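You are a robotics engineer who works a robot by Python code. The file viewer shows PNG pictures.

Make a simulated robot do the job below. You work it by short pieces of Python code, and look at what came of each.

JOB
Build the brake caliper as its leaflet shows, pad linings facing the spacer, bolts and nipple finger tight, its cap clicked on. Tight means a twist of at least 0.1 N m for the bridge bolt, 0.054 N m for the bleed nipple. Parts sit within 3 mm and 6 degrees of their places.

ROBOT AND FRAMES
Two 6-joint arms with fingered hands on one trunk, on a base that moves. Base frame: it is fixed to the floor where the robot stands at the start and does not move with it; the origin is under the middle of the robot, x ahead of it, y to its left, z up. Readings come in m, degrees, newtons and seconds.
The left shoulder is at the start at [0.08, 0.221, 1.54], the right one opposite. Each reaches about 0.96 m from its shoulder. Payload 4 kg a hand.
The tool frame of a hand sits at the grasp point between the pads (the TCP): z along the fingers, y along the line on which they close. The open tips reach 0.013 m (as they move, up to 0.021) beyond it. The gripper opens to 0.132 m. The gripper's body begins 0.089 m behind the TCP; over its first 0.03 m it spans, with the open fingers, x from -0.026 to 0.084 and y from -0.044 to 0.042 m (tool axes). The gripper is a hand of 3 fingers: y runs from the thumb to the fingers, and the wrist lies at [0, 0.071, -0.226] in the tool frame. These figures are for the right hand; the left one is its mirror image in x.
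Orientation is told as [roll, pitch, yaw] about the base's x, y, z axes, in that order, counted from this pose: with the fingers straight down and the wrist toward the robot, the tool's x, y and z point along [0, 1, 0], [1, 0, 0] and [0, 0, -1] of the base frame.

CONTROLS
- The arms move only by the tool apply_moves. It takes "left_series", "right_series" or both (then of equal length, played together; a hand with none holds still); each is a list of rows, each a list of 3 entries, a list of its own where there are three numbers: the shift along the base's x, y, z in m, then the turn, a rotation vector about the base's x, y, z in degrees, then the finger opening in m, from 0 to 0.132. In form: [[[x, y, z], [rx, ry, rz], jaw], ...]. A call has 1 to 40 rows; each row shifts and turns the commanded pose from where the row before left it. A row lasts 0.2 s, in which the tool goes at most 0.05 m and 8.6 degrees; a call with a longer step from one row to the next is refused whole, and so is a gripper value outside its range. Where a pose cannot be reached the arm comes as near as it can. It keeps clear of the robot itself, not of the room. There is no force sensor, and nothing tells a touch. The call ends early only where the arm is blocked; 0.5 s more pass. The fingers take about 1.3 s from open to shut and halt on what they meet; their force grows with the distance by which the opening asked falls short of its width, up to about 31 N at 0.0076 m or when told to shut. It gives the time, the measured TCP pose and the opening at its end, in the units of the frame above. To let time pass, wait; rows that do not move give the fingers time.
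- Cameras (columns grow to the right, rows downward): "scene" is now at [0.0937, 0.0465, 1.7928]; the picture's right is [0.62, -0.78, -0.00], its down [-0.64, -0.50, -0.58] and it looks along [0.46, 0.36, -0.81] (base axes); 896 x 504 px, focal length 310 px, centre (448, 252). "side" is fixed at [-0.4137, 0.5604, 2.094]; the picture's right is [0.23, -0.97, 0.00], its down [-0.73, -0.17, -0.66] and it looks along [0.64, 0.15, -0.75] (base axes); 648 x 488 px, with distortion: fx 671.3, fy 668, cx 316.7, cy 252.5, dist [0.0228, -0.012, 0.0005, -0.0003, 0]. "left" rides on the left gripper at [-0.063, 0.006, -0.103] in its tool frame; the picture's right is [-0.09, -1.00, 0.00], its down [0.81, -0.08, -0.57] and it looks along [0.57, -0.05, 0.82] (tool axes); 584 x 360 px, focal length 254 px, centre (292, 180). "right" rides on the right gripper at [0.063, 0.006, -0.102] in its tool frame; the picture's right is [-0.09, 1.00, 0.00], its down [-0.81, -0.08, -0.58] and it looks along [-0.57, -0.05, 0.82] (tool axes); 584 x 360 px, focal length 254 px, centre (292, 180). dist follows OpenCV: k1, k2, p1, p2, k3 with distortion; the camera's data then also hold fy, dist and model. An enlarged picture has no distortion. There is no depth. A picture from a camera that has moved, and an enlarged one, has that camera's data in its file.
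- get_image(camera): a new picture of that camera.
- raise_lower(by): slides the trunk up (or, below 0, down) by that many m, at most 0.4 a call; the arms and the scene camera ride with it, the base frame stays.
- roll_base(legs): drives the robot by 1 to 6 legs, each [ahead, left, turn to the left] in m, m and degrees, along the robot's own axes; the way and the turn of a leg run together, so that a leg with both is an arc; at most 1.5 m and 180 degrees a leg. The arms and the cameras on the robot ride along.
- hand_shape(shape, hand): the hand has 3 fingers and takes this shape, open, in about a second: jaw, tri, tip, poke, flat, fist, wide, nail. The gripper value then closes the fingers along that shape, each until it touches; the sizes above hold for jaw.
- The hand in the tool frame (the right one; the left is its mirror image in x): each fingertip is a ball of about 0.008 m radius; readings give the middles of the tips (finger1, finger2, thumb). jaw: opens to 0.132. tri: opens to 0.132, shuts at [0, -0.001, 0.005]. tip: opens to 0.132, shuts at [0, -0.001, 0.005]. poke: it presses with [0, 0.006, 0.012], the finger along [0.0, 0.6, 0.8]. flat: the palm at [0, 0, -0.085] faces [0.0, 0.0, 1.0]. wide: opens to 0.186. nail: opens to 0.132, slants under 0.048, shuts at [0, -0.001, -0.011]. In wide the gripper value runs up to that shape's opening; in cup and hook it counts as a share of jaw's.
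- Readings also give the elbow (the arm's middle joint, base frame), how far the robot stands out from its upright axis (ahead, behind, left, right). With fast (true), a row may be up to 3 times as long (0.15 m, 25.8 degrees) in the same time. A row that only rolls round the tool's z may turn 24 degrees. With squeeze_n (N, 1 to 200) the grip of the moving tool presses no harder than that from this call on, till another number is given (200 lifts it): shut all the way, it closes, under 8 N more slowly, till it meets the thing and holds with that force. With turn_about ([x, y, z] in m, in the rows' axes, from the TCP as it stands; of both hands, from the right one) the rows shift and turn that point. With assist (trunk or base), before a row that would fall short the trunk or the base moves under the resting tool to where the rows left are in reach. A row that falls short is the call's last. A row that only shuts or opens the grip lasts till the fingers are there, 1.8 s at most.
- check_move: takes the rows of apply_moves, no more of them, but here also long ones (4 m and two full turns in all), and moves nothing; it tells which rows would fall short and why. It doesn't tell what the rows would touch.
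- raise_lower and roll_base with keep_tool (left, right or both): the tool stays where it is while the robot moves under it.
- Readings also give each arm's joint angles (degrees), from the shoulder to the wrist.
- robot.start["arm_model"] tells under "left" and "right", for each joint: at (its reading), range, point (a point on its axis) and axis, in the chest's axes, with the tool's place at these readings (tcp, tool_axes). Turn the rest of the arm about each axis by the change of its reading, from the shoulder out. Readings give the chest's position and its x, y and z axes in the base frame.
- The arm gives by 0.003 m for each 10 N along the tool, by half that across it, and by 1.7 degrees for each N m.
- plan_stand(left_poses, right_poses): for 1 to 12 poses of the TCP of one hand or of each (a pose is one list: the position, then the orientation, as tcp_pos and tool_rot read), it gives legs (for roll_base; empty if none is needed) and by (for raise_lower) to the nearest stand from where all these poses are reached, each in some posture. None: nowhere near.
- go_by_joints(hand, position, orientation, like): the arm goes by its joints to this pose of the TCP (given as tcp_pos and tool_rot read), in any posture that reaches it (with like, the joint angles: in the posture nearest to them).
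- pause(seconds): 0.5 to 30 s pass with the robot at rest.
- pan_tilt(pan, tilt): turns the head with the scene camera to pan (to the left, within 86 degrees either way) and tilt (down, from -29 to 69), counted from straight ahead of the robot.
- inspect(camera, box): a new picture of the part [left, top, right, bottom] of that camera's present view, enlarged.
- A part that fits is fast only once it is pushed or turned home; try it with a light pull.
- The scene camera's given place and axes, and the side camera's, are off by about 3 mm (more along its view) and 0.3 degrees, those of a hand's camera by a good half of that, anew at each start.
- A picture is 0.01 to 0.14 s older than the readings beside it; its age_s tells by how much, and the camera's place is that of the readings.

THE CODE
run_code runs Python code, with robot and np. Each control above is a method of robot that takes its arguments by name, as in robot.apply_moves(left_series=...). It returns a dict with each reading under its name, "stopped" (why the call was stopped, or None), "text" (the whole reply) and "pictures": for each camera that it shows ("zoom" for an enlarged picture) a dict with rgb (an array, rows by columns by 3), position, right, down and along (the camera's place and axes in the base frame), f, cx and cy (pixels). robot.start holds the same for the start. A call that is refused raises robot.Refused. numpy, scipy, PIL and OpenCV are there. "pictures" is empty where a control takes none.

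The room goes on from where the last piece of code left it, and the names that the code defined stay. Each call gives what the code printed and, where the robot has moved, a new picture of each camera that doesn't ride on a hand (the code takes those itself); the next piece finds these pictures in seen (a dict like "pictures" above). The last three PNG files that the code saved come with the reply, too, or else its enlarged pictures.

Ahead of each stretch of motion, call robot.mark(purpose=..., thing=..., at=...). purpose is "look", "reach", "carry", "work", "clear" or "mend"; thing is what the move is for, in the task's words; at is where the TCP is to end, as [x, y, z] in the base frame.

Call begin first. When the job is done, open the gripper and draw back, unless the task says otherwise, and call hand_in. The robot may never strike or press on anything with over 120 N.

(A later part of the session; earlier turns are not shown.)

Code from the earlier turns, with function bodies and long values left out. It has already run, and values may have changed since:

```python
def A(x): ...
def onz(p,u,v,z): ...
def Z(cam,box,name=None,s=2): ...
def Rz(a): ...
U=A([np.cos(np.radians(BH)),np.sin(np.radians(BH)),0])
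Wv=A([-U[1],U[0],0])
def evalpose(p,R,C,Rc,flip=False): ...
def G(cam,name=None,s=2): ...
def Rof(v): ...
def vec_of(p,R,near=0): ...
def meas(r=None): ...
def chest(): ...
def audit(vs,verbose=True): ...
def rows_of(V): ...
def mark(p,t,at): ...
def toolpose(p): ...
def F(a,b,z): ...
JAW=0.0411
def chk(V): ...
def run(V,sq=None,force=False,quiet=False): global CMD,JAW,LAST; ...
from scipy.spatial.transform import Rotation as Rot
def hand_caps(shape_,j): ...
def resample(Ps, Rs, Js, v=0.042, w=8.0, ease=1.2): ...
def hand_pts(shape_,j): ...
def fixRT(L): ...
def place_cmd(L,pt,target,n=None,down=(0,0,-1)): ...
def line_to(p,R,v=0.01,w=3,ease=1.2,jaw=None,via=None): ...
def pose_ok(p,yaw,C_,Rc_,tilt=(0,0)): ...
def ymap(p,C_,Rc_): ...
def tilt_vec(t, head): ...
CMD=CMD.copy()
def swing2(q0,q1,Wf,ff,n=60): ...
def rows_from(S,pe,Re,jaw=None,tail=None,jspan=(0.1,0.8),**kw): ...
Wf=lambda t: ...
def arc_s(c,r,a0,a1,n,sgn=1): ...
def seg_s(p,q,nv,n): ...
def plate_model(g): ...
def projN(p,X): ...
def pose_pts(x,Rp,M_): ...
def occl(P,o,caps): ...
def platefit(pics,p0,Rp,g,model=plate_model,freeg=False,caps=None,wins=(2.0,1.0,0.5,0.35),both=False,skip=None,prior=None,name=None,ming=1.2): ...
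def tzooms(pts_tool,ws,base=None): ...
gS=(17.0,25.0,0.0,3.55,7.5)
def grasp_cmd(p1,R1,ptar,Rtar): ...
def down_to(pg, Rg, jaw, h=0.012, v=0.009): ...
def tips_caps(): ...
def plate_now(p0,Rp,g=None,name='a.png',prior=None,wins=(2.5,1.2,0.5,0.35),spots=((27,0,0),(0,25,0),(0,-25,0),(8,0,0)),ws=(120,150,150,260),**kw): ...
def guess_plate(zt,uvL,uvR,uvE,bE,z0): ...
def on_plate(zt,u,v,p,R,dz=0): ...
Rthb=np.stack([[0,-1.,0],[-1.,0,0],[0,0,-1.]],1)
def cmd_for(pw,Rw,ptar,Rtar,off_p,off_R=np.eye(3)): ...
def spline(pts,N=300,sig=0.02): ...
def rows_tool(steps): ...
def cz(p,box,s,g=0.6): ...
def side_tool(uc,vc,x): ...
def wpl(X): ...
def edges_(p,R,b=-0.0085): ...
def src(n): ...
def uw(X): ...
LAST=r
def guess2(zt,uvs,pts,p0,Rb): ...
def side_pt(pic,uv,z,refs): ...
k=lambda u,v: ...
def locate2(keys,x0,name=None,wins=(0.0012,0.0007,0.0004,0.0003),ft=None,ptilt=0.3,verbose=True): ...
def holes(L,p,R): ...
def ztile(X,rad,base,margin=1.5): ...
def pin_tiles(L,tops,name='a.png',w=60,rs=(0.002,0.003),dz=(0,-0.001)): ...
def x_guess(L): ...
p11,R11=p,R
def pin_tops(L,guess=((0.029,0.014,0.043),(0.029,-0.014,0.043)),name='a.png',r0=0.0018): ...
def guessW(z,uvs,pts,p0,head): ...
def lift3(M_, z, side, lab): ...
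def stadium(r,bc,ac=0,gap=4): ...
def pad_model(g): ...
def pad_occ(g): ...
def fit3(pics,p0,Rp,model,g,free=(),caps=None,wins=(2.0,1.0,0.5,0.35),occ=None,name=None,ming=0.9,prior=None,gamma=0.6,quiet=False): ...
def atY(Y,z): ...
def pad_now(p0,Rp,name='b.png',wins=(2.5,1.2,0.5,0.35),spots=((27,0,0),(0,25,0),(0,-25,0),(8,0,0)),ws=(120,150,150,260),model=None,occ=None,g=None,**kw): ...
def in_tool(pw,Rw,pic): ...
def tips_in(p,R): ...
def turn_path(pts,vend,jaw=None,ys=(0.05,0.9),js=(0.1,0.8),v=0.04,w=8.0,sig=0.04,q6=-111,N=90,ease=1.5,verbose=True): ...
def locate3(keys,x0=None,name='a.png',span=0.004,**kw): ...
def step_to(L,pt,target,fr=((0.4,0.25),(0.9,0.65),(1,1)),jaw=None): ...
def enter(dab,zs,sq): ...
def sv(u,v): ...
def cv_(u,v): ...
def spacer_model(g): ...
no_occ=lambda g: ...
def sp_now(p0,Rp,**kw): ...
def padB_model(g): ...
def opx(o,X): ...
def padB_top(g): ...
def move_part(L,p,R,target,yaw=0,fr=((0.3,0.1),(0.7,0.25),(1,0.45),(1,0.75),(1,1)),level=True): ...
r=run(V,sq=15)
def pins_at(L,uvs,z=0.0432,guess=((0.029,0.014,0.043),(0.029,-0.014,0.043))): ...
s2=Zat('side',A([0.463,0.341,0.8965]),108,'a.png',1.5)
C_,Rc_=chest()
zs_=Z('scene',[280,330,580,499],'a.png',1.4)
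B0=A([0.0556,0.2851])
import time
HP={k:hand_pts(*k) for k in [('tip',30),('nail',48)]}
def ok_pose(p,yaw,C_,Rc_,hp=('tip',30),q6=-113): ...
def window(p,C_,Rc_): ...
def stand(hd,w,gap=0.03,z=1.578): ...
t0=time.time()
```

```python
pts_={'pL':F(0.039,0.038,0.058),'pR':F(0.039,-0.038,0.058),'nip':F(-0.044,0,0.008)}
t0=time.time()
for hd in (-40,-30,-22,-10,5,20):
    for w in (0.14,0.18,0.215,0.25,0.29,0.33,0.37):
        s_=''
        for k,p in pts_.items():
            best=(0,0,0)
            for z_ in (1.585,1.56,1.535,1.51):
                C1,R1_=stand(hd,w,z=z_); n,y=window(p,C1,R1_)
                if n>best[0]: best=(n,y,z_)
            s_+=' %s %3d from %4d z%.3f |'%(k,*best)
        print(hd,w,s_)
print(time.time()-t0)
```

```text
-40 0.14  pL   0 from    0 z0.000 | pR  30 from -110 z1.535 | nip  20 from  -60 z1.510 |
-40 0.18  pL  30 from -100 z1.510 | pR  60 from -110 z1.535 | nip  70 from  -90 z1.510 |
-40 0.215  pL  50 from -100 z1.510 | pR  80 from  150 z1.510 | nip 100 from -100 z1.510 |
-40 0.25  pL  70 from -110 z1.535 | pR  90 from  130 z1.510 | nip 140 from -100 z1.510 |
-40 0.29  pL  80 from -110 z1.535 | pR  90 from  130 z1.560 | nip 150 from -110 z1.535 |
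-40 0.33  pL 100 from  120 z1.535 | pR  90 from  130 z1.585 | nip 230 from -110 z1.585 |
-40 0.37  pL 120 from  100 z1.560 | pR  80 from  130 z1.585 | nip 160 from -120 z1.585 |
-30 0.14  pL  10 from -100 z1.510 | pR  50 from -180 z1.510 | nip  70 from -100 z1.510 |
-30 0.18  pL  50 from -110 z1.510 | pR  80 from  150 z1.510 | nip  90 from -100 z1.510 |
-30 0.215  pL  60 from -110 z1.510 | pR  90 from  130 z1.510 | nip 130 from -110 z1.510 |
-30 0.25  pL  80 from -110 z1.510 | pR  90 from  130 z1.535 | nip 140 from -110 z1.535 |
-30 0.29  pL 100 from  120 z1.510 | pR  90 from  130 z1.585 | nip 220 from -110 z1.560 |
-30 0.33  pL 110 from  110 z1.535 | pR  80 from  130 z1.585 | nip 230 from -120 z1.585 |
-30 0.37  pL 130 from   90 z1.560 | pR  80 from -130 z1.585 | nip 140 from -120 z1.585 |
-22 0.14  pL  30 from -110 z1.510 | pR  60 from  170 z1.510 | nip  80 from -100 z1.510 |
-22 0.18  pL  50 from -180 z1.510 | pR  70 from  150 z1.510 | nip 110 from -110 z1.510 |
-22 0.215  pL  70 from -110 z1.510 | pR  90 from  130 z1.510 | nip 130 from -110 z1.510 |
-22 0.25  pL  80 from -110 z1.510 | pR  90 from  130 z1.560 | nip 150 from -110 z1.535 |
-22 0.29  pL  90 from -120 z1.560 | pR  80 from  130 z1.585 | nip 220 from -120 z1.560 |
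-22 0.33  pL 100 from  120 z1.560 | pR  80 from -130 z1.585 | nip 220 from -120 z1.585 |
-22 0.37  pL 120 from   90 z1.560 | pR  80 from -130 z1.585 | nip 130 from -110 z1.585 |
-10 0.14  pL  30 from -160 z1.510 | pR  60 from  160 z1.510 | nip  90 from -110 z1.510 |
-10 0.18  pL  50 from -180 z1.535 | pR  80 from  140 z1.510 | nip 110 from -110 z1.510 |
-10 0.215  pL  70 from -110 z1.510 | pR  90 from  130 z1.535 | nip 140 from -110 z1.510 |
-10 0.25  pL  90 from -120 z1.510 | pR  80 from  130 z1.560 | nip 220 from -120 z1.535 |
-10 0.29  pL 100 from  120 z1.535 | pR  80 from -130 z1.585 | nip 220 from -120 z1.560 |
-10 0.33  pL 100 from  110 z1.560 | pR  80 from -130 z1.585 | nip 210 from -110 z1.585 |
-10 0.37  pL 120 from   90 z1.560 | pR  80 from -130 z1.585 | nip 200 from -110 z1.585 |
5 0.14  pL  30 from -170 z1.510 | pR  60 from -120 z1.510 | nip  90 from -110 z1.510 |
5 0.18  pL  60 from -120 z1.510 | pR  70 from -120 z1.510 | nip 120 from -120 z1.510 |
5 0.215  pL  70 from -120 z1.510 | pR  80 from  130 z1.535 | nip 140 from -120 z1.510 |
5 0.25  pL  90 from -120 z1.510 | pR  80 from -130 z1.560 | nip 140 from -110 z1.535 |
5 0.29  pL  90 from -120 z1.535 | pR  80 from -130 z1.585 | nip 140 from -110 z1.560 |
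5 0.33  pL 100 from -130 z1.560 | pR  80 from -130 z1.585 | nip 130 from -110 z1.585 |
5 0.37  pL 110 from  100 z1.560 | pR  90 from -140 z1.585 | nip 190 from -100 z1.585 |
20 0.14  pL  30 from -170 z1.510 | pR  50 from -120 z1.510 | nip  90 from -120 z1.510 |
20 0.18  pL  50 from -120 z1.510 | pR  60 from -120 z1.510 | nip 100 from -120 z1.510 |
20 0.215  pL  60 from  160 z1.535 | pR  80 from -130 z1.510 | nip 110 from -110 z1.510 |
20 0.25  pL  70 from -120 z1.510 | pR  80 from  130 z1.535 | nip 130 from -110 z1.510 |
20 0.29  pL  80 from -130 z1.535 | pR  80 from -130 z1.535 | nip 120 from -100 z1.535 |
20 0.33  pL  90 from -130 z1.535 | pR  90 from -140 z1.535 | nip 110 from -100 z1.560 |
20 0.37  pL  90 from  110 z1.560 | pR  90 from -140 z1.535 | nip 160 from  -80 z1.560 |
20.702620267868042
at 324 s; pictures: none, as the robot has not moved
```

```python
pS,RS=guessW(s2,[(388.5,329.5),(428.5,427)],[(29,-14,0),(29,14,0)],A([0.463,0.341,0.8975]),113)
hS=np.degrees(np.arctan2(RS[1,0],RS[0,0])); print(pS,hS)
pS,RS,_=platefit([s2],pS,Rz(hS),gS,prior=30,name='a.png',wins=(2,1,0.6)); hS=np.degrees(np.arctan2(RS[1,0],RS[0,0])); print(pS,hS)
for hd,w in ((-33,0.205),(-34,0.195),(-35,0.2),(-36,0.2)):
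    C1,R1_=stand(hd,w,gap=0.028,z=1.578)
    o,q=ok_pose(A([0.466,0.338,0.902]),hS-180,C1,R1_,('nail',48)); o2,q2=ok_pose(F(0.01,0,0.045),212.5,C1,R1_,('nail',48))
    print(hd,w,C1,'shim',o,q.round(1),'place',o2,q2.round(0))
    print('   bridge',ymap([0.622,0.615,0.91],C1,R1_),'\n   fix   ',ymap(F(0.02,0,0.05),C1,R1_))
```

```text
[0.4656 0.3337 0.8975] 112.21517687758481
plate at [471.14 332.71 890.14] a [-0.3863  0.9224 -0.    ] up [-0. -0.  1.] n 113 med 0.039 g [17.   25.    0.    3.55  7.5 ]
[0.4711 0.3327 0.8901] 112.72601478997237
-33 0.205 [0.0717 0.2385 1.578 ] shim True [   8.4  -16.9    0.    99.4  -28.  -111.9  -46.4] place True [ 98.  33.   0.  48.  26. -49. 136.]
   bridge ...7............WW6666666WW.WWW..... 
   fix    ......7......RRRRRRRRRRRRRRRRRRRRRRR
-34 0.195 [0.0755 0.2293 1.578 ] shim True [  11.4  -18.4    0.   100.6  -28.9 -110.6  -48.1] place True [100.  35.   0.  44.  28. -48. 134.]
   bridge ...77...........WW6666666WW.WWW..... 
   fix    R.....7......RRRRRRRRRRRRRRRRRRRRRRR
-35 0.2 [0.0745 0.2342 1.578 ] shim True [  11.9  -18.5    0.   100.7  -28.6 -110.8  -47.6] place True [101.  35.   0.  45.  28. -49. 134.]
   bridge ...77...........WW6666666WW.WWW..... 
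   fix    R.....7......RRRRRRRRRRRRRRRRRRRRRRR
-36 0.2 [0.0751 0.2344 1.578 ] shim True [  13.3  -19.1    0.   101.1  -28.8 -110.5  -47.9] place True [102.  35.   0.  45.  28. -49. 134.]
   bridge ...77...........WW6666666WW.WWW..... 
   fix    R.....7......RRRRRRRRRRRRRRRRRRRRRRR
at 324 s; pictures: a.png
```

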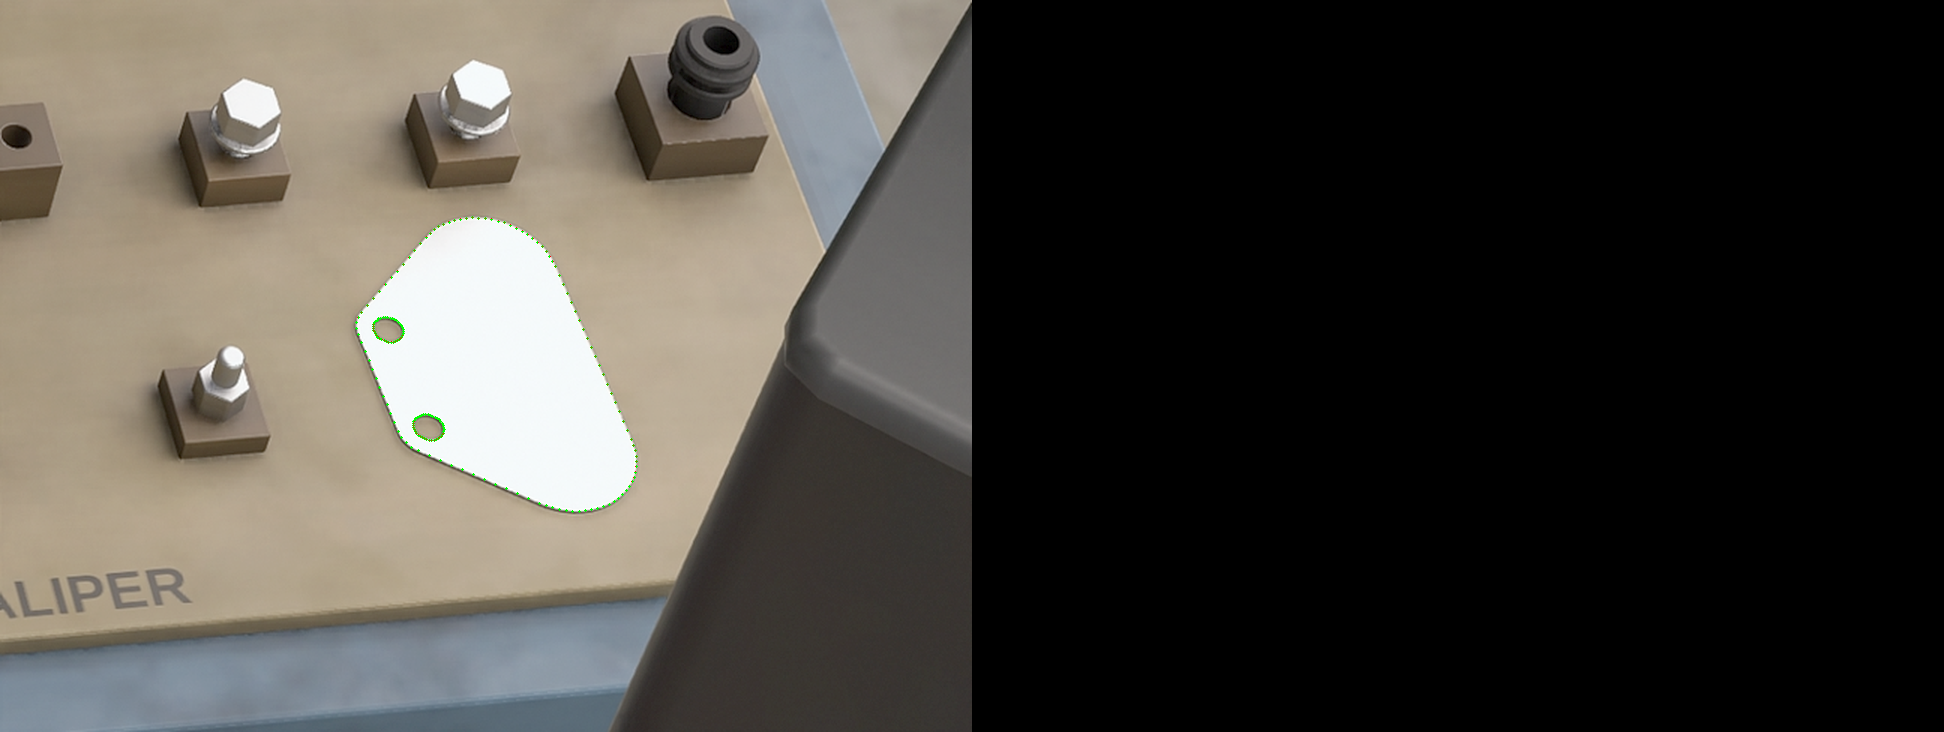

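```python
pS=A([0.4656,0.3337,0.8887]); RS=Rz(hS)
C1,R1_=stand(-33,0.205,gap=0.028,z=1.5784); C_,Rc_=chest()
hd0=-22.2; dH=-33-hd0; B0=A([0.0556,0.2851,0]); B1=np.r_[C1[:2]-[0.002,-0.0016],0]
pg=pS+RS@A([0.0095,0,0]); vh=np.r_[pg[:2]+[0.0035,-0.0015],0.972,tilt_vec(14,-10),hS-180]
e=evalpose(vh[:3],Rof(vh),C1,R1_); print('after',e[0].round(1))
Rb=Rz(-dH); vpre=vec_of(B0+Rb@(vh[:3]-B1),Rb@Rof(vh),-57); print(vpre)
V=turn_path([A([0.53,0.82,1.012]),A([0.46,0.60,0.995])],vpre,jaw=0.048,ys=(0.2,0.9),js=(0.3,0.8),v=0.045)
print(V[::2].round(3))
d=B1-B0; mid=Rz(hd0+dH/2).T@d; leg=[round(float(mid[0]),4),round(float(mid[1]),4),round(dH,1)]; print(leg)
```

```text
after [   5.2  -27.     0.   118.6  -29.8 -109.7  -41. ]
[  0.4254   0.4583   0.972    0.1955 -13.9986 -56.474 ]
rows 13 max lean 0.0 q6 min -109.6 max joint step [11.  6.  0. 10.  2.  5. 11.] {'joint': (5.364, 12), 'elbow': (64.136, 0), 'leaf': (0.08, 3), 'camleaf': (0.069, 1), 'post': (0.081, 2), 'wall': (0.072, 0)}
[[  0.549   0.919   1.006  -0.227  -1.069 -57.286   0.094]
 [  0.533   0.836   1.011  -0.226  -1.102 -57.284   0.094]
 [  0.509   0.755   1.007  -0.123  -4.239 -57.087   0.087]
 [  0.484   0.674   1.001  -0.02   -7.404 -56.888   0.072]
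 [  0.459   0.594   0.994   0.083 -10.57  -56.689   0.056]
 [  0.439   0.512   0.981   0.187 -13.736 -56.49    0.048]
 [  0.425   0.458   0.972   0.195 -13.999 -56.474   0.048]]
[0.0333, -0.0333, -10.8]
at 324 s; pictures: none, as the robot has not moved
```

```python
mark('reach','shim',np.r_[pg[:2],0.895])
r=run(V,sq=8)
def after_base(r):
    global LAST,CMD
    LAST=r; m=meas(r); print(r['stopped'],r['robot x, y, heading'],m.round(4))
    return m
mb=meas(LAST); off_b=(mb-CMD).copy()
r=robot.roll_base(legs=[leg]); m=after_base(r); print(r['text'][:300]); print(off_b)
```

```text
Traceback (most recent call last):
  File "code318", line 2, in <module>
    r=run(V,sq=8)
  File "code66", line 18, in run
    if t!='ok': raise RuntimeError(t)
                ^^^^^^^^^^^^^^^^^^^^^
RuntimeError: left hand would fall short: row 11, 12, 13 (row 11: the arm would meet the robot's body; short by 0.026 m and 1.0 degrees; another posture of the arm reaches the last pose; with assist the robot looks
at 324 s; pictures: scene, side
```

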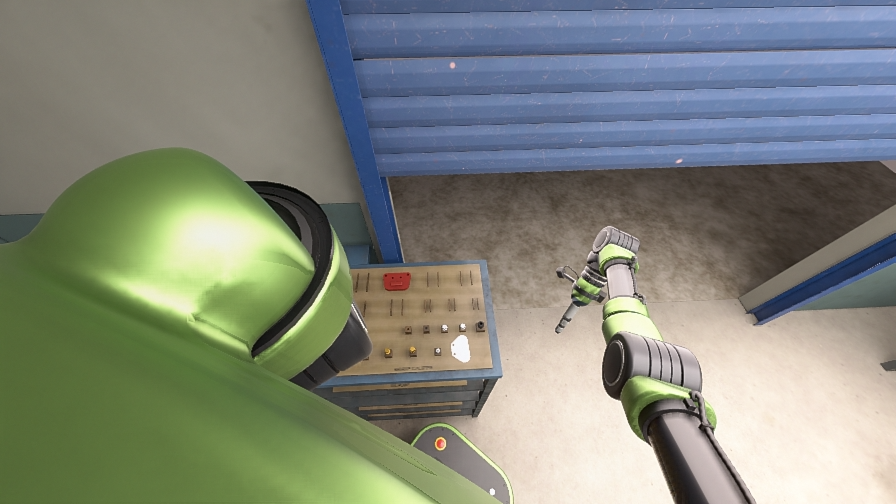

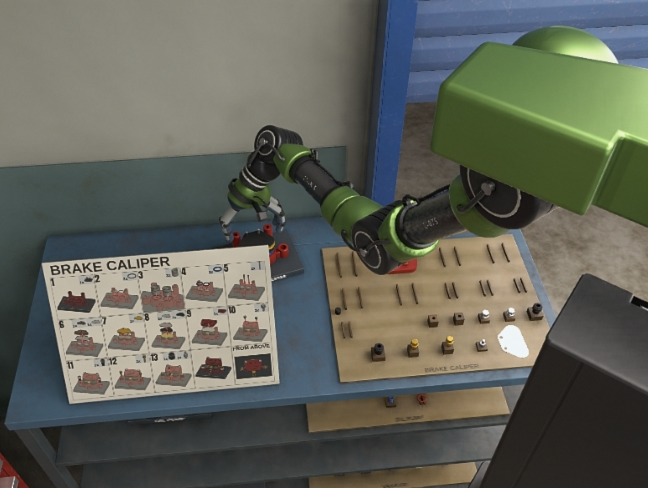

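```python
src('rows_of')
def chk_equiv(vs,C1,R1_,via=None):
    C_,Rc_=chest(); T=Rc_@R1_.T; out=[]
    W=[np.r_[vec_of(C_+T@(v[:3]-C1),T@Rof(v),v[5]+np.degrees(np.arctan2(T[1,0],T[0,0]))),0.048] for v in vs]
    pre=[np.r_[0.52,0.66,1.0,0,-5,-57,0.048],np.r_[0.54,0.5,0.93,0,-8,-57,0.048]]
    t=robot.check_move(left_series=rows_of(np.array(pre+W)))['text']
    return 'ok' if t.startswith('every row is in reach') else t.split('\n')[0][:140]
for hd,w in ((-33,0.205),(-28,0.19),(-22.2,0.18),(-22.2,0.16),(-15,0.16),(-10,0.16)):
    C1,R1_=stand(hd,w,gap=0.028,z=1.5784); print(hd,w)
    for z_,tl in ((0.895,0),(0.905,0),(0.92,3),(0.94,8)):
        v=np.r_[pg[:2]+[0.0035,-0.0015],z_,tilt_vec(tl,-10),hS-180]; e=evalpose(v[:3],Rof(v),C1,R1_)
        print('   ',z_,e[0].round(0),(R1_.T@(e[3][3]-C1)).round(3),chk_equiv([v],C1,R1_))
```

```text
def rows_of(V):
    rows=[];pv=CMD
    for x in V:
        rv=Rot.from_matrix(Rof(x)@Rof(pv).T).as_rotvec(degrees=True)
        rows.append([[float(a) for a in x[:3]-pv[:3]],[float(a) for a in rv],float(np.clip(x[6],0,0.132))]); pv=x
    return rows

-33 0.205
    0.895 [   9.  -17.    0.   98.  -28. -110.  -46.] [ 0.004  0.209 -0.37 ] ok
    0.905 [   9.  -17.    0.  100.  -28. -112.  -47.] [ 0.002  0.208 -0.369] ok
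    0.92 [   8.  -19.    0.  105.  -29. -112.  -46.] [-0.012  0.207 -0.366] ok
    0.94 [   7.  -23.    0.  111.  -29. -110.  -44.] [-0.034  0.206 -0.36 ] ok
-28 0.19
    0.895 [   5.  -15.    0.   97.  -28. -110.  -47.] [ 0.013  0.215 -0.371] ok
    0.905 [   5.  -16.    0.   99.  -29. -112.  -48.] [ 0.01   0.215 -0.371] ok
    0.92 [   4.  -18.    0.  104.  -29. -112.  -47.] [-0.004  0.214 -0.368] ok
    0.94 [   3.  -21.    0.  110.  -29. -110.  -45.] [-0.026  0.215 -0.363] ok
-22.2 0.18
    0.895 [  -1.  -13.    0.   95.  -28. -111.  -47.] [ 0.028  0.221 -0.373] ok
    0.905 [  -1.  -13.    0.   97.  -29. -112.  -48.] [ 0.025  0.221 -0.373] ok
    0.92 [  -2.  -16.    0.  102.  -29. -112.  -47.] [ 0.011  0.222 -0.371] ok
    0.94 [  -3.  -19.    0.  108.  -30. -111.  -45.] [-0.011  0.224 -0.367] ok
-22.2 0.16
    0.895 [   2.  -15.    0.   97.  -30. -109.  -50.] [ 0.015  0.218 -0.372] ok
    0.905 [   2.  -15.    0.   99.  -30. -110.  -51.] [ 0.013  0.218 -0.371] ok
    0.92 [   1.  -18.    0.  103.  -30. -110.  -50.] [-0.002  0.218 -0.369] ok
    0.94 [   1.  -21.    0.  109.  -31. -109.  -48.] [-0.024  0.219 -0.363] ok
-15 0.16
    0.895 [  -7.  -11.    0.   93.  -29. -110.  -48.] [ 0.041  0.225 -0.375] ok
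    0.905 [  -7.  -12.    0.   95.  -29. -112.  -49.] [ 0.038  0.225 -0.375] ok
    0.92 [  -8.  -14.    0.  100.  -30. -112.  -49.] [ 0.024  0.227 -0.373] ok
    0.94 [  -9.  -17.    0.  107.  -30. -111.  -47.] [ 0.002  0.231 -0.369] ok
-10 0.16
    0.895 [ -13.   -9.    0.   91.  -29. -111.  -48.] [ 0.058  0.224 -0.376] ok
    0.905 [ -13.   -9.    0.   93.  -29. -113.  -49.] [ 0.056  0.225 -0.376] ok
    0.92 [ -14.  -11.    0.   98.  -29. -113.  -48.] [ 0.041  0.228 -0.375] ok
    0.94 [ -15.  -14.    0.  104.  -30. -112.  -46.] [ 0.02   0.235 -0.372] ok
at 324 s; pictures: scene, side
```

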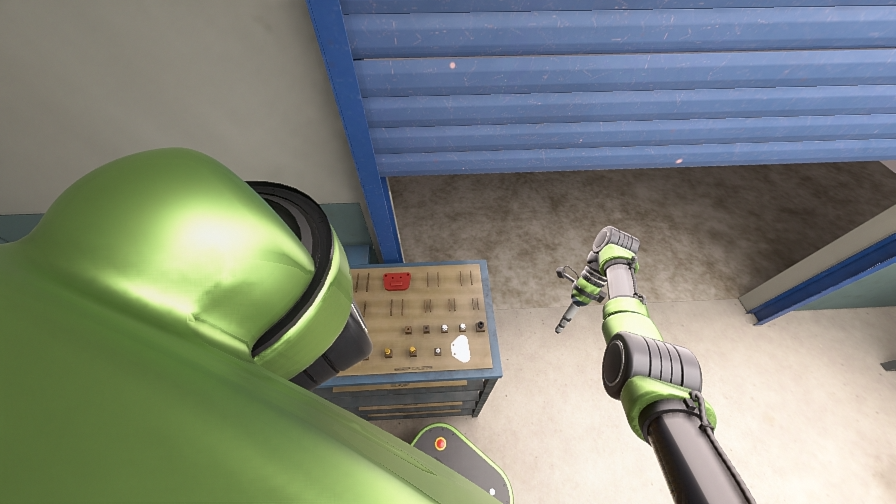

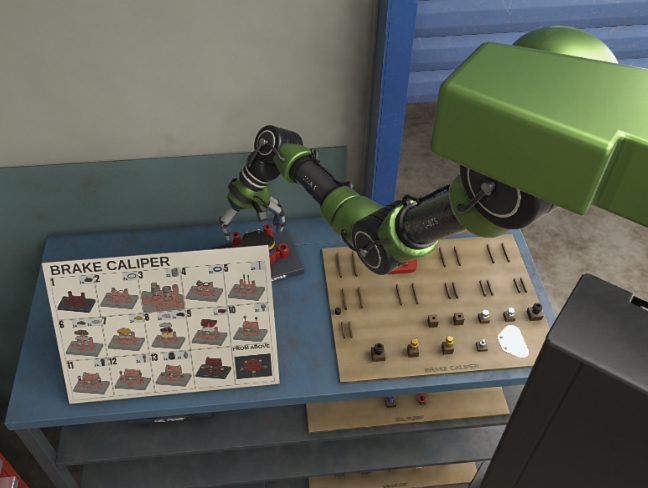

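```python
C_,Rc_=chest()
for v in V[7:]:
    e=evalpose(v[:3],Rof(v),C_,Rc_); print(v[:3].round(3),e[0].round(0),(Rc_.T@(e[3][3]-C_)).round(3))
C1,R1_=stand(-33,0.205,gap=0.028,z=1.5784)
pgc=np.r_[pg[:2]+[0.0035,-0.0015]]
for dxy,z_,tl in (((0,0),0.955,10),((0,0),0.972,14),((0.02,0),0.96,12),((0.04,0),0.965,14),((0.06,0),0.97,16)):
    v=np.r_[pgc+dxy,z_,tilt_vec(tl,-10),hS-180]; e=evalpose(v[:3],Rof(v),C1,R1_)
    print('   ',dxy,z_,e[0].round(0),(R1_.T@(e[3][3]-C1)).round(3),chk_equiv([v],C1,R1_))
```

```text
[0.471 0.634 0.998] [ 46. -14.   0. 114. -36. -98. -83.] [ 0.037  0.181 -0.373]
[0.459 0.594 0.994] [ 39. -19.   0. 117. -36. -99. -76.] [ 0.008  0.165 -0.367]
[0.449 0.553 0.987] [  31.  -23.    0.  119.  -35. -101.  -67.] [-0.021  0.163 -0.36 ]
[0.439 0.512 0.981] [  20.  -26.    0.  120.  -33. -103.  -56.] [-0.046  0.174 -0.354]
[0.429 0.472 0.974] [   9.  -27.    0.  119.  -31. -108.  -45.] [-0.058  0.198 -0.352]
[0.425 0.458 0.972] [   5.  -27.    0.  119.  -30. -110.  -41.] [-0.059  0.207 -0.352]
    (0, 0) 0.955 [   6.  -24.    0.  114.  -29. -111.  -43.] [-0.044  0.207 -0.357] ok
    (0, 0) 0.972 [   5.  -27.    0.  119.  -30. -110.  -41.] [-0.06   0.208 -0.351] ok
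    (0.02, 0) 0.96 [   8.  -23.    0.  114.  -30. -109.  -44.] [-0.034  0.204 -0.36 ] ok
    (0.04, 0) 0.965 [  10.  -21.    0.  114.  -31. -108.  -45.] [-0.023  0.203 -0.363] ok
    (0.06, 0) 0.97 [  11.  -20.    0.  113.  -32. -107.  -46.] [-0.013  0.203 -0.366] ok
at 324 s; pictures: scene, side
```

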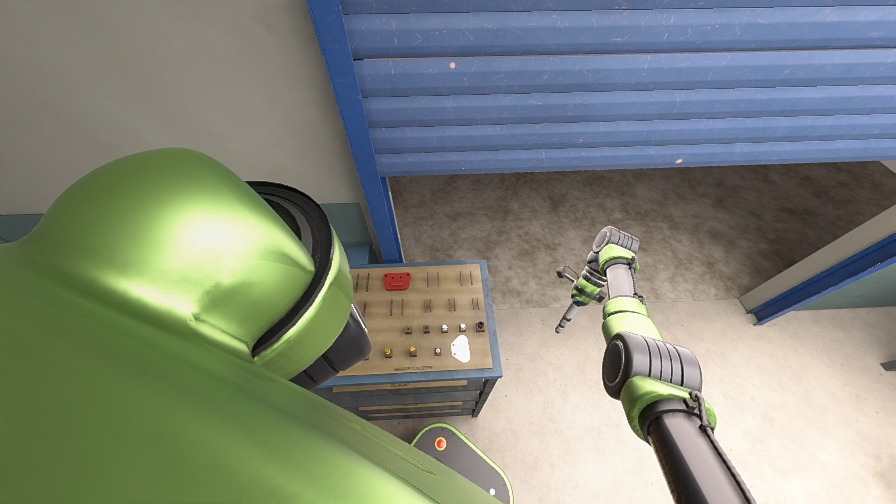

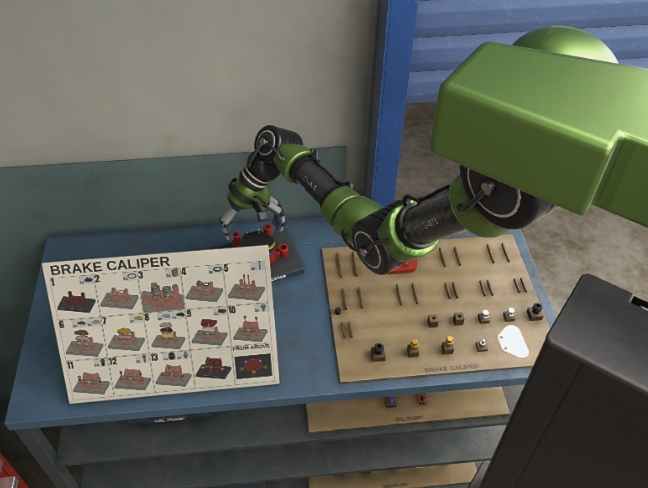

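```python
import copy
vh=np.r_[pgc+[0.025,0.0],0.962,tilt_vec(12,-10),hS-180]
vpre=vec_of(B0+Rb@(vh[:3]-B1),Rb@Rof(vh),-57); print(vpre)
Vre=turn_path([A([0.535,0.82,1.012]),A([0.505,0.60,0.99])],vpre,jaw=0.048,ys=(0.2,0.9),js=(0.3,0.8),v=0.045)
print(chk(Vre))
# dry run of the carry from the new stand
sv=(CMD.copy(),LAST,JAW)
LAST=dict(LAST); LAST['chest position']=list(C1); LAST['chest axes']=R1_.T.tolist(); CMD=np.r_[pgc,0.915,0,0,hS-180]; JAW=0.03
vE=np.r_[F(0.011,0,0.050)+[0.0037,-0.0015,0],0,0,212.5]
try:
    Vc=turn_path([A([0.485,0.35,0.945]),A([0.53,0.47,0.955]),A([0.54,0.70,0.975]),A([0.55,0.86,0.995])],vE,ys=(0.04,0.9),v=0.02,w=7.5,sig=0.02)
    print(Vc[::4].round(3))
finally:
    CMD,LAST,JAW=sv
print(chk_equiv(list(Vc[::2]),C1,R1_))
```

```text
[  0.45     0.463    0.962    0.1675 -11.9988 -56.474 ]
rows 13 max lean 0.0 q6 min -109.7 max joint step [ 9.  6.  0. 10.  2.  5.  9.] {'joint': (5.297, 12), 'elbow': (63.983, 0), 'leaf': (0.088, 2), 'camleaf': (0.071, 1), 'post': (0.072, 3), 'wall': (0.071, 0)}
ok
rows 44 max lean 24.0 q6 min -112.9 max joint step [4. 4. 0. 8. 4. 4. 8.] {'joint': (2.12, 0), 'elbow': (49.099, 43), 'leaf': (0.051, 35), 'camleaf': (0.119, 39), 'post': (0.089, 26), 'wall': (0.081, 43)}
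[[  0.469   0.343   0.92   -0.239  -1.3   -67.274   0.03 ]
 [  0.496   0.378   0.947  -0.243 -14.675 -45.808   0.03 ]
 [  0.515   0.431   0.952   4.057 -21.884 -17.043   0.03 ]
 [  0.531   0.487   0.956   8.412 -22.27   13.104   0.03 ]
 [  0.533   0.546   0.962  12.093 -20.693  43.314   0.03 ]
 [  0.536   0.604   0.967  14.293 -18.163  73.434   0.03 ]
 [  0.538   0.662   0.972  12.818 -13.05  102.974   0.03 ]
 [  0.541   0.716   0.977   6.439  -5.532 131.055   0.03 ]
 [  0.544   0.772   0.984   0.948  -0.704 159.708   0.03 ]
 [  0.548   0.829   0.991   0.019  -0.013 189.312   0.03 ]
 [  0.556   0.891   0.988   0.      0.    212.5     0.03 ]]
ok
at 324 s; pictures: scene, side
```

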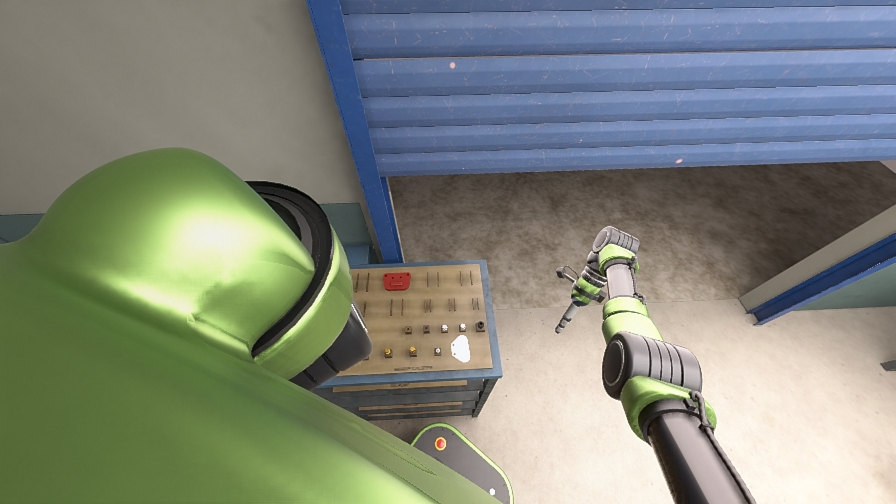

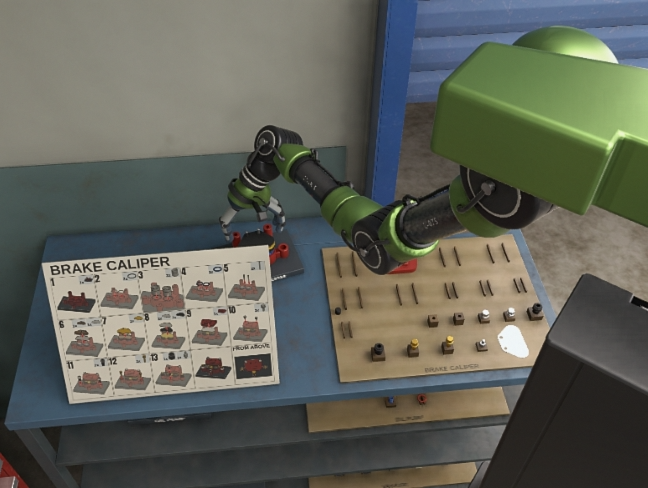

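```python
mark('reach','shim',np.r_[pg[:2],0.895])
r=run(Vre,sq=8)
def after_base(r):
    global LAST
    LAST=r; m=meas(r); print(r['stopped'],r['robot x, y, heading'],m.round(4))
    return m
mb=meas(LAST); off_b=(mb-CMD).copy()
r=robot.roll_base(legs=[leg]); m=after_base(r); print(r['text'][:300]); print(off_b)
```

```text
t 327.2 stop None | tcp [0.4482 0.4634 0.963 ] tilt [  0.6  -12.25] yaw -56.62 | meas-cmd mm [-1.8  0.4  1. ] [ 0.43 -0.25 -0.15] | open 0.0488 trunk 1.5779
None [0.068, 0.239, -32.9] [  0.4867   0.3427   0.964   -1.996  -12.1672 -67.3021]
time: 329.3
left_tcp_pos: [0.4867, 0.3427, 0.964]
left_tool_rot: [10.5, -6.5, -67.9]
left_opening: 0.0488
left_shape: nail
left_fingertips: [[-0.0124, 0.0317, -0.0106], [0.0118, 0.032, -0.0104], [0.0012, -0.0333, -0.0107]]
left_joint angles: [8.5, -23.2, 0.0, 115.1, -30.9, -109.4, -45.1]
left_elbow:
[-0.0018  0.0004  0.001   0.4339 -0.2486 -0.1503]
at 329 s; pictures: scene, side
```

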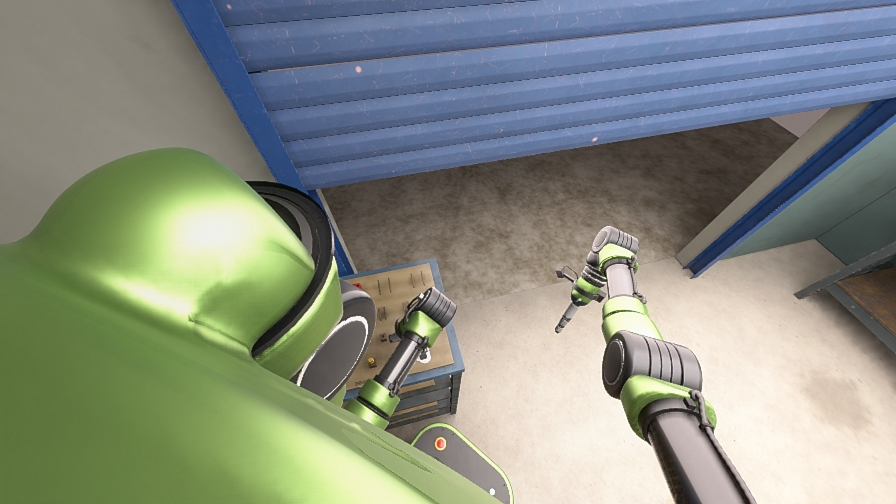

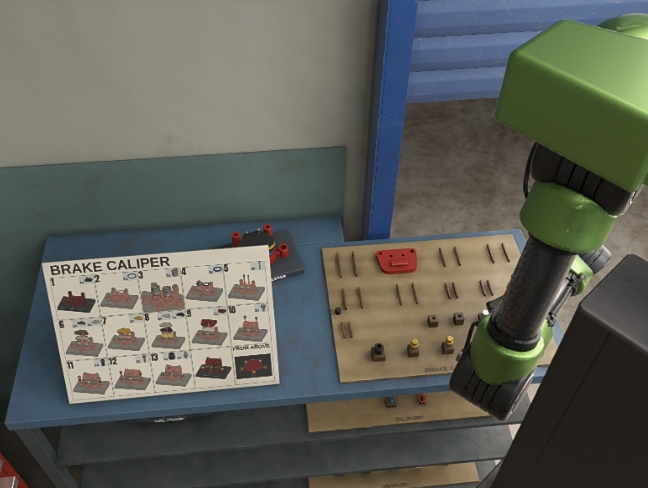

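```python
Tb=Rz(-32.9+22.2); CMD=vec_of(A([0.068,0.239,0])+Tb@(CMD[:3]-B0),Tb@Rof(CMD),CMD[5]-10.7); print(CMD,(meas(LAST)-CMD).round(4))
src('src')
b=G('left','b.png',2)
p0,Rp=in_tool(pS,RS,b); print(p0*1000)
p1,R1,_=plate_now(p0,Rp,wins=(4,2.5,1.2,0.5,0.35))
pT,RT=toolpose(b); print(pT+RT@p1,(RT@R1).round(3))
```

```text
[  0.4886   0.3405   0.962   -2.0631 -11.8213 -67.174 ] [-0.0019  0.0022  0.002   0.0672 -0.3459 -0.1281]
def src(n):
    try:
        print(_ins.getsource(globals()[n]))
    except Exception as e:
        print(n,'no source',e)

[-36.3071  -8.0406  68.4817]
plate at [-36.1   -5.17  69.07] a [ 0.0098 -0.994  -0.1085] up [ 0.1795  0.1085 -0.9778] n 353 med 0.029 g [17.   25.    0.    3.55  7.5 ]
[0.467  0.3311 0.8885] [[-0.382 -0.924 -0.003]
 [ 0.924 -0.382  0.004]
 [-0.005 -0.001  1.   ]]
at 329 s; pictures: b.png, a.png
```

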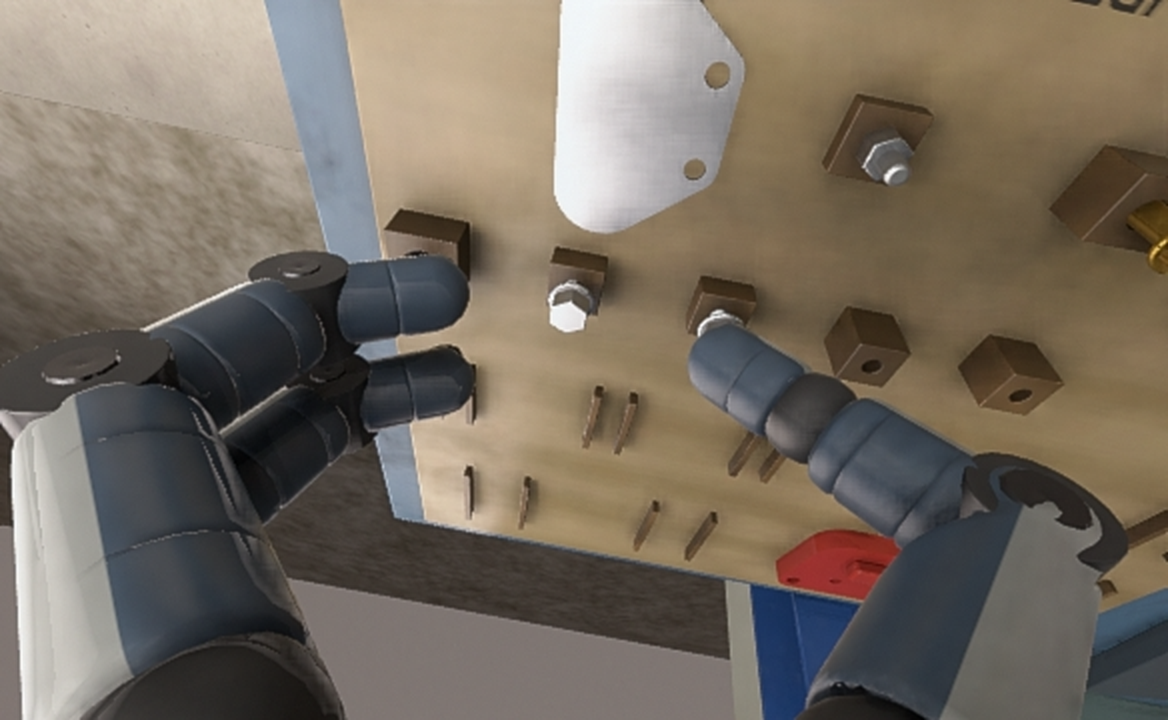

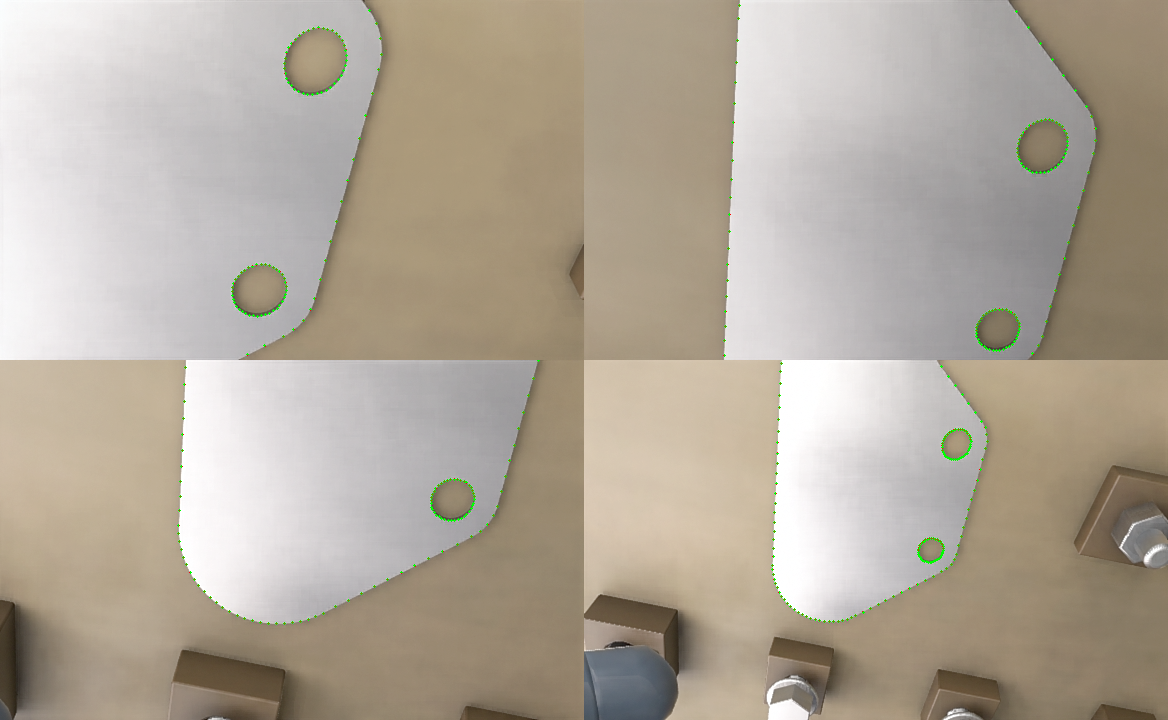

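```python
import linecache
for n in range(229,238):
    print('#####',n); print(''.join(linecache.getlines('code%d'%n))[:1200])
for k in ('p8','p9','p10','p11'): print(k,globals().get(k))
print(R11)
```

```text
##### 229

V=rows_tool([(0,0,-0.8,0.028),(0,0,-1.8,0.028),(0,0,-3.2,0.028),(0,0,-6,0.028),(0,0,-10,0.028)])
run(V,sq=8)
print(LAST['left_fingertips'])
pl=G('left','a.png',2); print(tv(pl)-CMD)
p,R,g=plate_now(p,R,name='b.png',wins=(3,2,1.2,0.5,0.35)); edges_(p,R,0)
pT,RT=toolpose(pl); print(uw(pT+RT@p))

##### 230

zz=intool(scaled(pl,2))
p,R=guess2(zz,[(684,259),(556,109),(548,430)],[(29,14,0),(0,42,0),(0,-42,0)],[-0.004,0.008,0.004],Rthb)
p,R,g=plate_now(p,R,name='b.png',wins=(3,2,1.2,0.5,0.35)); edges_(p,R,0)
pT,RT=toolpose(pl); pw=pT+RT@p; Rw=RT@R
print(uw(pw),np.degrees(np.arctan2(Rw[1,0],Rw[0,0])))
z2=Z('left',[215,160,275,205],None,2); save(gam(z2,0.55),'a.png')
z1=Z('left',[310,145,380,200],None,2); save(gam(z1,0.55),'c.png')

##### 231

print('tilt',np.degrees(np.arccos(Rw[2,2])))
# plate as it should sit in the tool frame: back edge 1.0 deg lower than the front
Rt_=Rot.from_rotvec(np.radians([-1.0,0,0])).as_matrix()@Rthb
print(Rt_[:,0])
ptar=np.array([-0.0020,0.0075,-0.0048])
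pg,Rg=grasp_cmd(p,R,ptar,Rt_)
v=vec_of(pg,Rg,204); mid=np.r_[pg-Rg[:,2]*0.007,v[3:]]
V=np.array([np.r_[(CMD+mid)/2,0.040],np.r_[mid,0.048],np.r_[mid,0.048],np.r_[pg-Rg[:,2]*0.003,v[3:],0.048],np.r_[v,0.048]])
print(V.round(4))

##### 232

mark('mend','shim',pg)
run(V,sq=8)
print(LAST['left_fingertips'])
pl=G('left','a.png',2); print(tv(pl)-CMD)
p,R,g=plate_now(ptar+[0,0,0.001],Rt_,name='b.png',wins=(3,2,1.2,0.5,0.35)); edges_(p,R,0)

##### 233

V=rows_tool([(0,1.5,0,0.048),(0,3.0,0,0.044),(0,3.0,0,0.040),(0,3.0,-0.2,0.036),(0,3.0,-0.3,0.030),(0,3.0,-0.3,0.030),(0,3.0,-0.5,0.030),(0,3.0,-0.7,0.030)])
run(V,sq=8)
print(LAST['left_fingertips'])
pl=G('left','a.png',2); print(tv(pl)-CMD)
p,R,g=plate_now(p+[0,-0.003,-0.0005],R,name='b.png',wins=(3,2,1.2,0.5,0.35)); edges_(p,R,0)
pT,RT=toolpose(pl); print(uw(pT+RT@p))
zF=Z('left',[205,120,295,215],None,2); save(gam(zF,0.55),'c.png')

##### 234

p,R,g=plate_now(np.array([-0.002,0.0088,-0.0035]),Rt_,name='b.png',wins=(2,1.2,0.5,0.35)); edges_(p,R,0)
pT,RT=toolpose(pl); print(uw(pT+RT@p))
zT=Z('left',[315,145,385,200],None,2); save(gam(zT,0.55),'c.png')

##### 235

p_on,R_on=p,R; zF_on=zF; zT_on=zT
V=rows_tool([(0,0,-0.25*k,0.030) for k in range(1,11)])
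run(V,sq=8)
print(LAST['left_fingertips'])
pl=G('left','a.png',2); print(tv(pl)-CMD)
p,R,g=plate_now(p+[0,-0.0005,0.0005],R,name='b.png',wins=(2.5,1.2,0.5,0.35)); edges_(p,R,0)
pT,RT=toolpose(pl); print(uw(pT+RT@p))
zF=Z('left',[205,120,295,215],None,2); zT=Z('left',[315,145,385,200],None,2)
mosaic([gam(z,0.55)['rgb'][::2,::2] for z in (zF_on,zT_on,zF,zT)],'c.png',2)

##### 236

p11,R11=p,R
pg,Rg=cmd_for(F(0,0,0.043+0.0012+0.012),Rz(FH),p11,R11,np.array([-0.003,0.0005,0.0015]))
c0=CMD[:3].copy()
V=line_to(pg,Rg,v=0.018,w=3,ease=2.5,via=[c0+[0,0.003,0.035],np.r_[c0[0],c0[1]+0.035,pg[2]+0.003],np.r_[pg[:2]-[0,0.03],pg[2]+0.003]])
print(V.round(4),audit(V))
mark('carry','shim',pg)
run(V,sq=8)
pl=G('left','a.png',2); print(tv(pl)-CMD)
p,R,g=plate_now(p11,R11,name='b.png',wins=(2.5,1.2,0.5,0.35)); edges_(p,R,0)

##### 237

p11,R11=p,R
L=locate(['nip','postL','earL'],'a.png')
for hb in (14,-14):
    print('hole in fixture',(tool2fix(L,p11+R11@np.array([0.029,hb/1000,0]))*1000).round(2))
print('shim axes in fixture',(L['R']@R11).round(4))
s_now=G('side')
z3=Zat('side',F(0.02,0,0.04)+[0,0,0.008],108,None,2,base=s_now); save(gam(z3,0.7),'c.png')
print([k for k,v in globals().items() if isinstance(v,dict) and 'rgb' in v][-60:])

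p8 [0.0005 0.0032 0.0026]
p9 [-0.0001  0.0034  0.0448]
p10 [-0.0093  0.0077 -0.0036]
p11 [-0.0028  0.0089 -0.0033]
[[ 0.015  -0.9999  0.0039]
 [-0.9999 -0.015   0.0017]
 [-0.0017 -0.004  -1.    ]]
at 329 s; pictures: none, as the robot has not moved
```

```python
Rt_=Rot.from_rotvec(np.radians([-1.0,0,0])).as_matrix()@Rthb; ptar=A([-0.001,0.0075,-0.0048])
pg,Rg=grasp_cmd(p1,R1,ptar,Rt_); print(vec_of(pg,Rg,-67))
ph=pg+[0,0,0.012]
P,t=spline([CMD[:3],ph+[0.004,0,0.022],ph],N=80,sig=0.006); f=np.clip(t/t[-1]/0.9,0,1); rv=Rot.from_matrix(Rg@Rof(CMD).T).as_rotvec()
V=resample(P,[Rot.from_rotvec(rv*x).as_matrix()@Rof(CMD) for x in f],np.full(80,0.048),v=0.014,w=4,ease=1.2)
print(V.round(4),audit(V))
# clearance of the hand to the nipple and the bolts along the way
obst={'nip':(A([0.431,0.404]),0.9175,0.007),'bolt1':(A([0.505,0.404]),0.922,0.009),'bolt2':(A([0.524,0.351]),0.922,0.009),'sl2':(A([0.542,0.297]),0.925,0.011)}
def hand_clear(V,obst,hp=('nail',48),extra=None):
    caps=hand_caps(*hp); out={}
    P=np.array([(a+(b-a)*f)/1000 for a,b,r_ in caps for f in np.linspace(0,1,6)]); r_=np.array([rr/1000 for a,b,rr in caps for f in range(6)])
    if extra is not None: P=np.vstack([P,extra]); r_=np.r_[r_,np.zeros(len(extra))]
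    for i,v in enumerate(V):
        X=P@Rof(v).T+v[:3]+[-0.003,0.0015,0.001]
        for k,(c,zt,ro) in obst.items():
            d=(np.hypot(np.maximum(np.linalg.norm(X[:,:2]-c,axis=1)-ro,0),np.maximum(X[:,2]-zt,0))-r_).min()
            if k not in out or d<out[k][0]: out[k]=(round(float(d),4),i)
    return out
print(hand_clear(np.vstack([V,np.r_[vec_of(pg,Rg,-67),0.048]]),obst))
```

```text
[  0.4661   0.3361   0.8828   0.6157   0.5442 -67.2079]
[[  0.4866   0.3401   0.9573  -1.8508 -10.8405 -67.1767   0.048 ]
 [  0.482    0.339    0.946   -1.3411  -8.4866 -67.1832   0.048 ]
 [  0.4774   0.3378   0.9348  -0.8312  -6.1327 -67.1896   0.048 ]
 [  0.4728   0.3367   0.9235  -0.3213  -3.7788 -67.1961   0.048 ]
 [  0.4692   0.3361   0.9119   0.1906  -1.4168 -67.2026   0.048 ]
 [  0.467    0.3361   0.8999   0.6157   0.5442 -67.2079   0.048 ]
 [  0.4661   0.3361   0.8948   0.6157   0.5442 -67.2079   0.048 ]] {'joint': (2.649, 4), 'elbow': (97.031, 6), 'leaf': (0.41, 4), 'camleaf': (0.494, 0), 'post': (0.341, 0), 'wall': (0.328, 0)}
{'nip': (0.0055, 7), 'bolt1': (0.0427, 2), 'bolt2': (0.0335, 3), 'sl2': (0.0223, 7)}
at 329 s; pictures: none, as the robot has not moved
```

```python
r=run(V,sq=8)
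b=G('left','b.png',2)
p2,R2,_=plate_now(ptar+[0,0,0.012],Rt_,wins=(3,2,1.2,0.5,0.35)); edges_(p2,R2,0)
```

```text
t 331.8 stop None | tcp [0.4661 0.3382 0.8959] tilt [0.85 0.03] yaw -67.6 | meas-cmd mm [-0.   2.1  1.1] [ 0.24 -0.52 -0.39] | open 0.0488 trunk 1.5791
plate at [-1.58  6.48  6.65] a [-0.     -0.9999  0.016 ] up [ 0.0031 -0.016  -0.9999] n 281 med 0.034 g [17.   25.    0.    3.55  7.5 ]
front edge [-1.58 23.48  6.37] back edge [ -1.58 -30.02   7.23]
tips in plate frame [[-26.8, 10.5, 16.8], [-27.1, -13.7, 16.7], [38.2, -3.1, 18.0]]
at 332 s; pictures: scene, side, b.png, a.png
```

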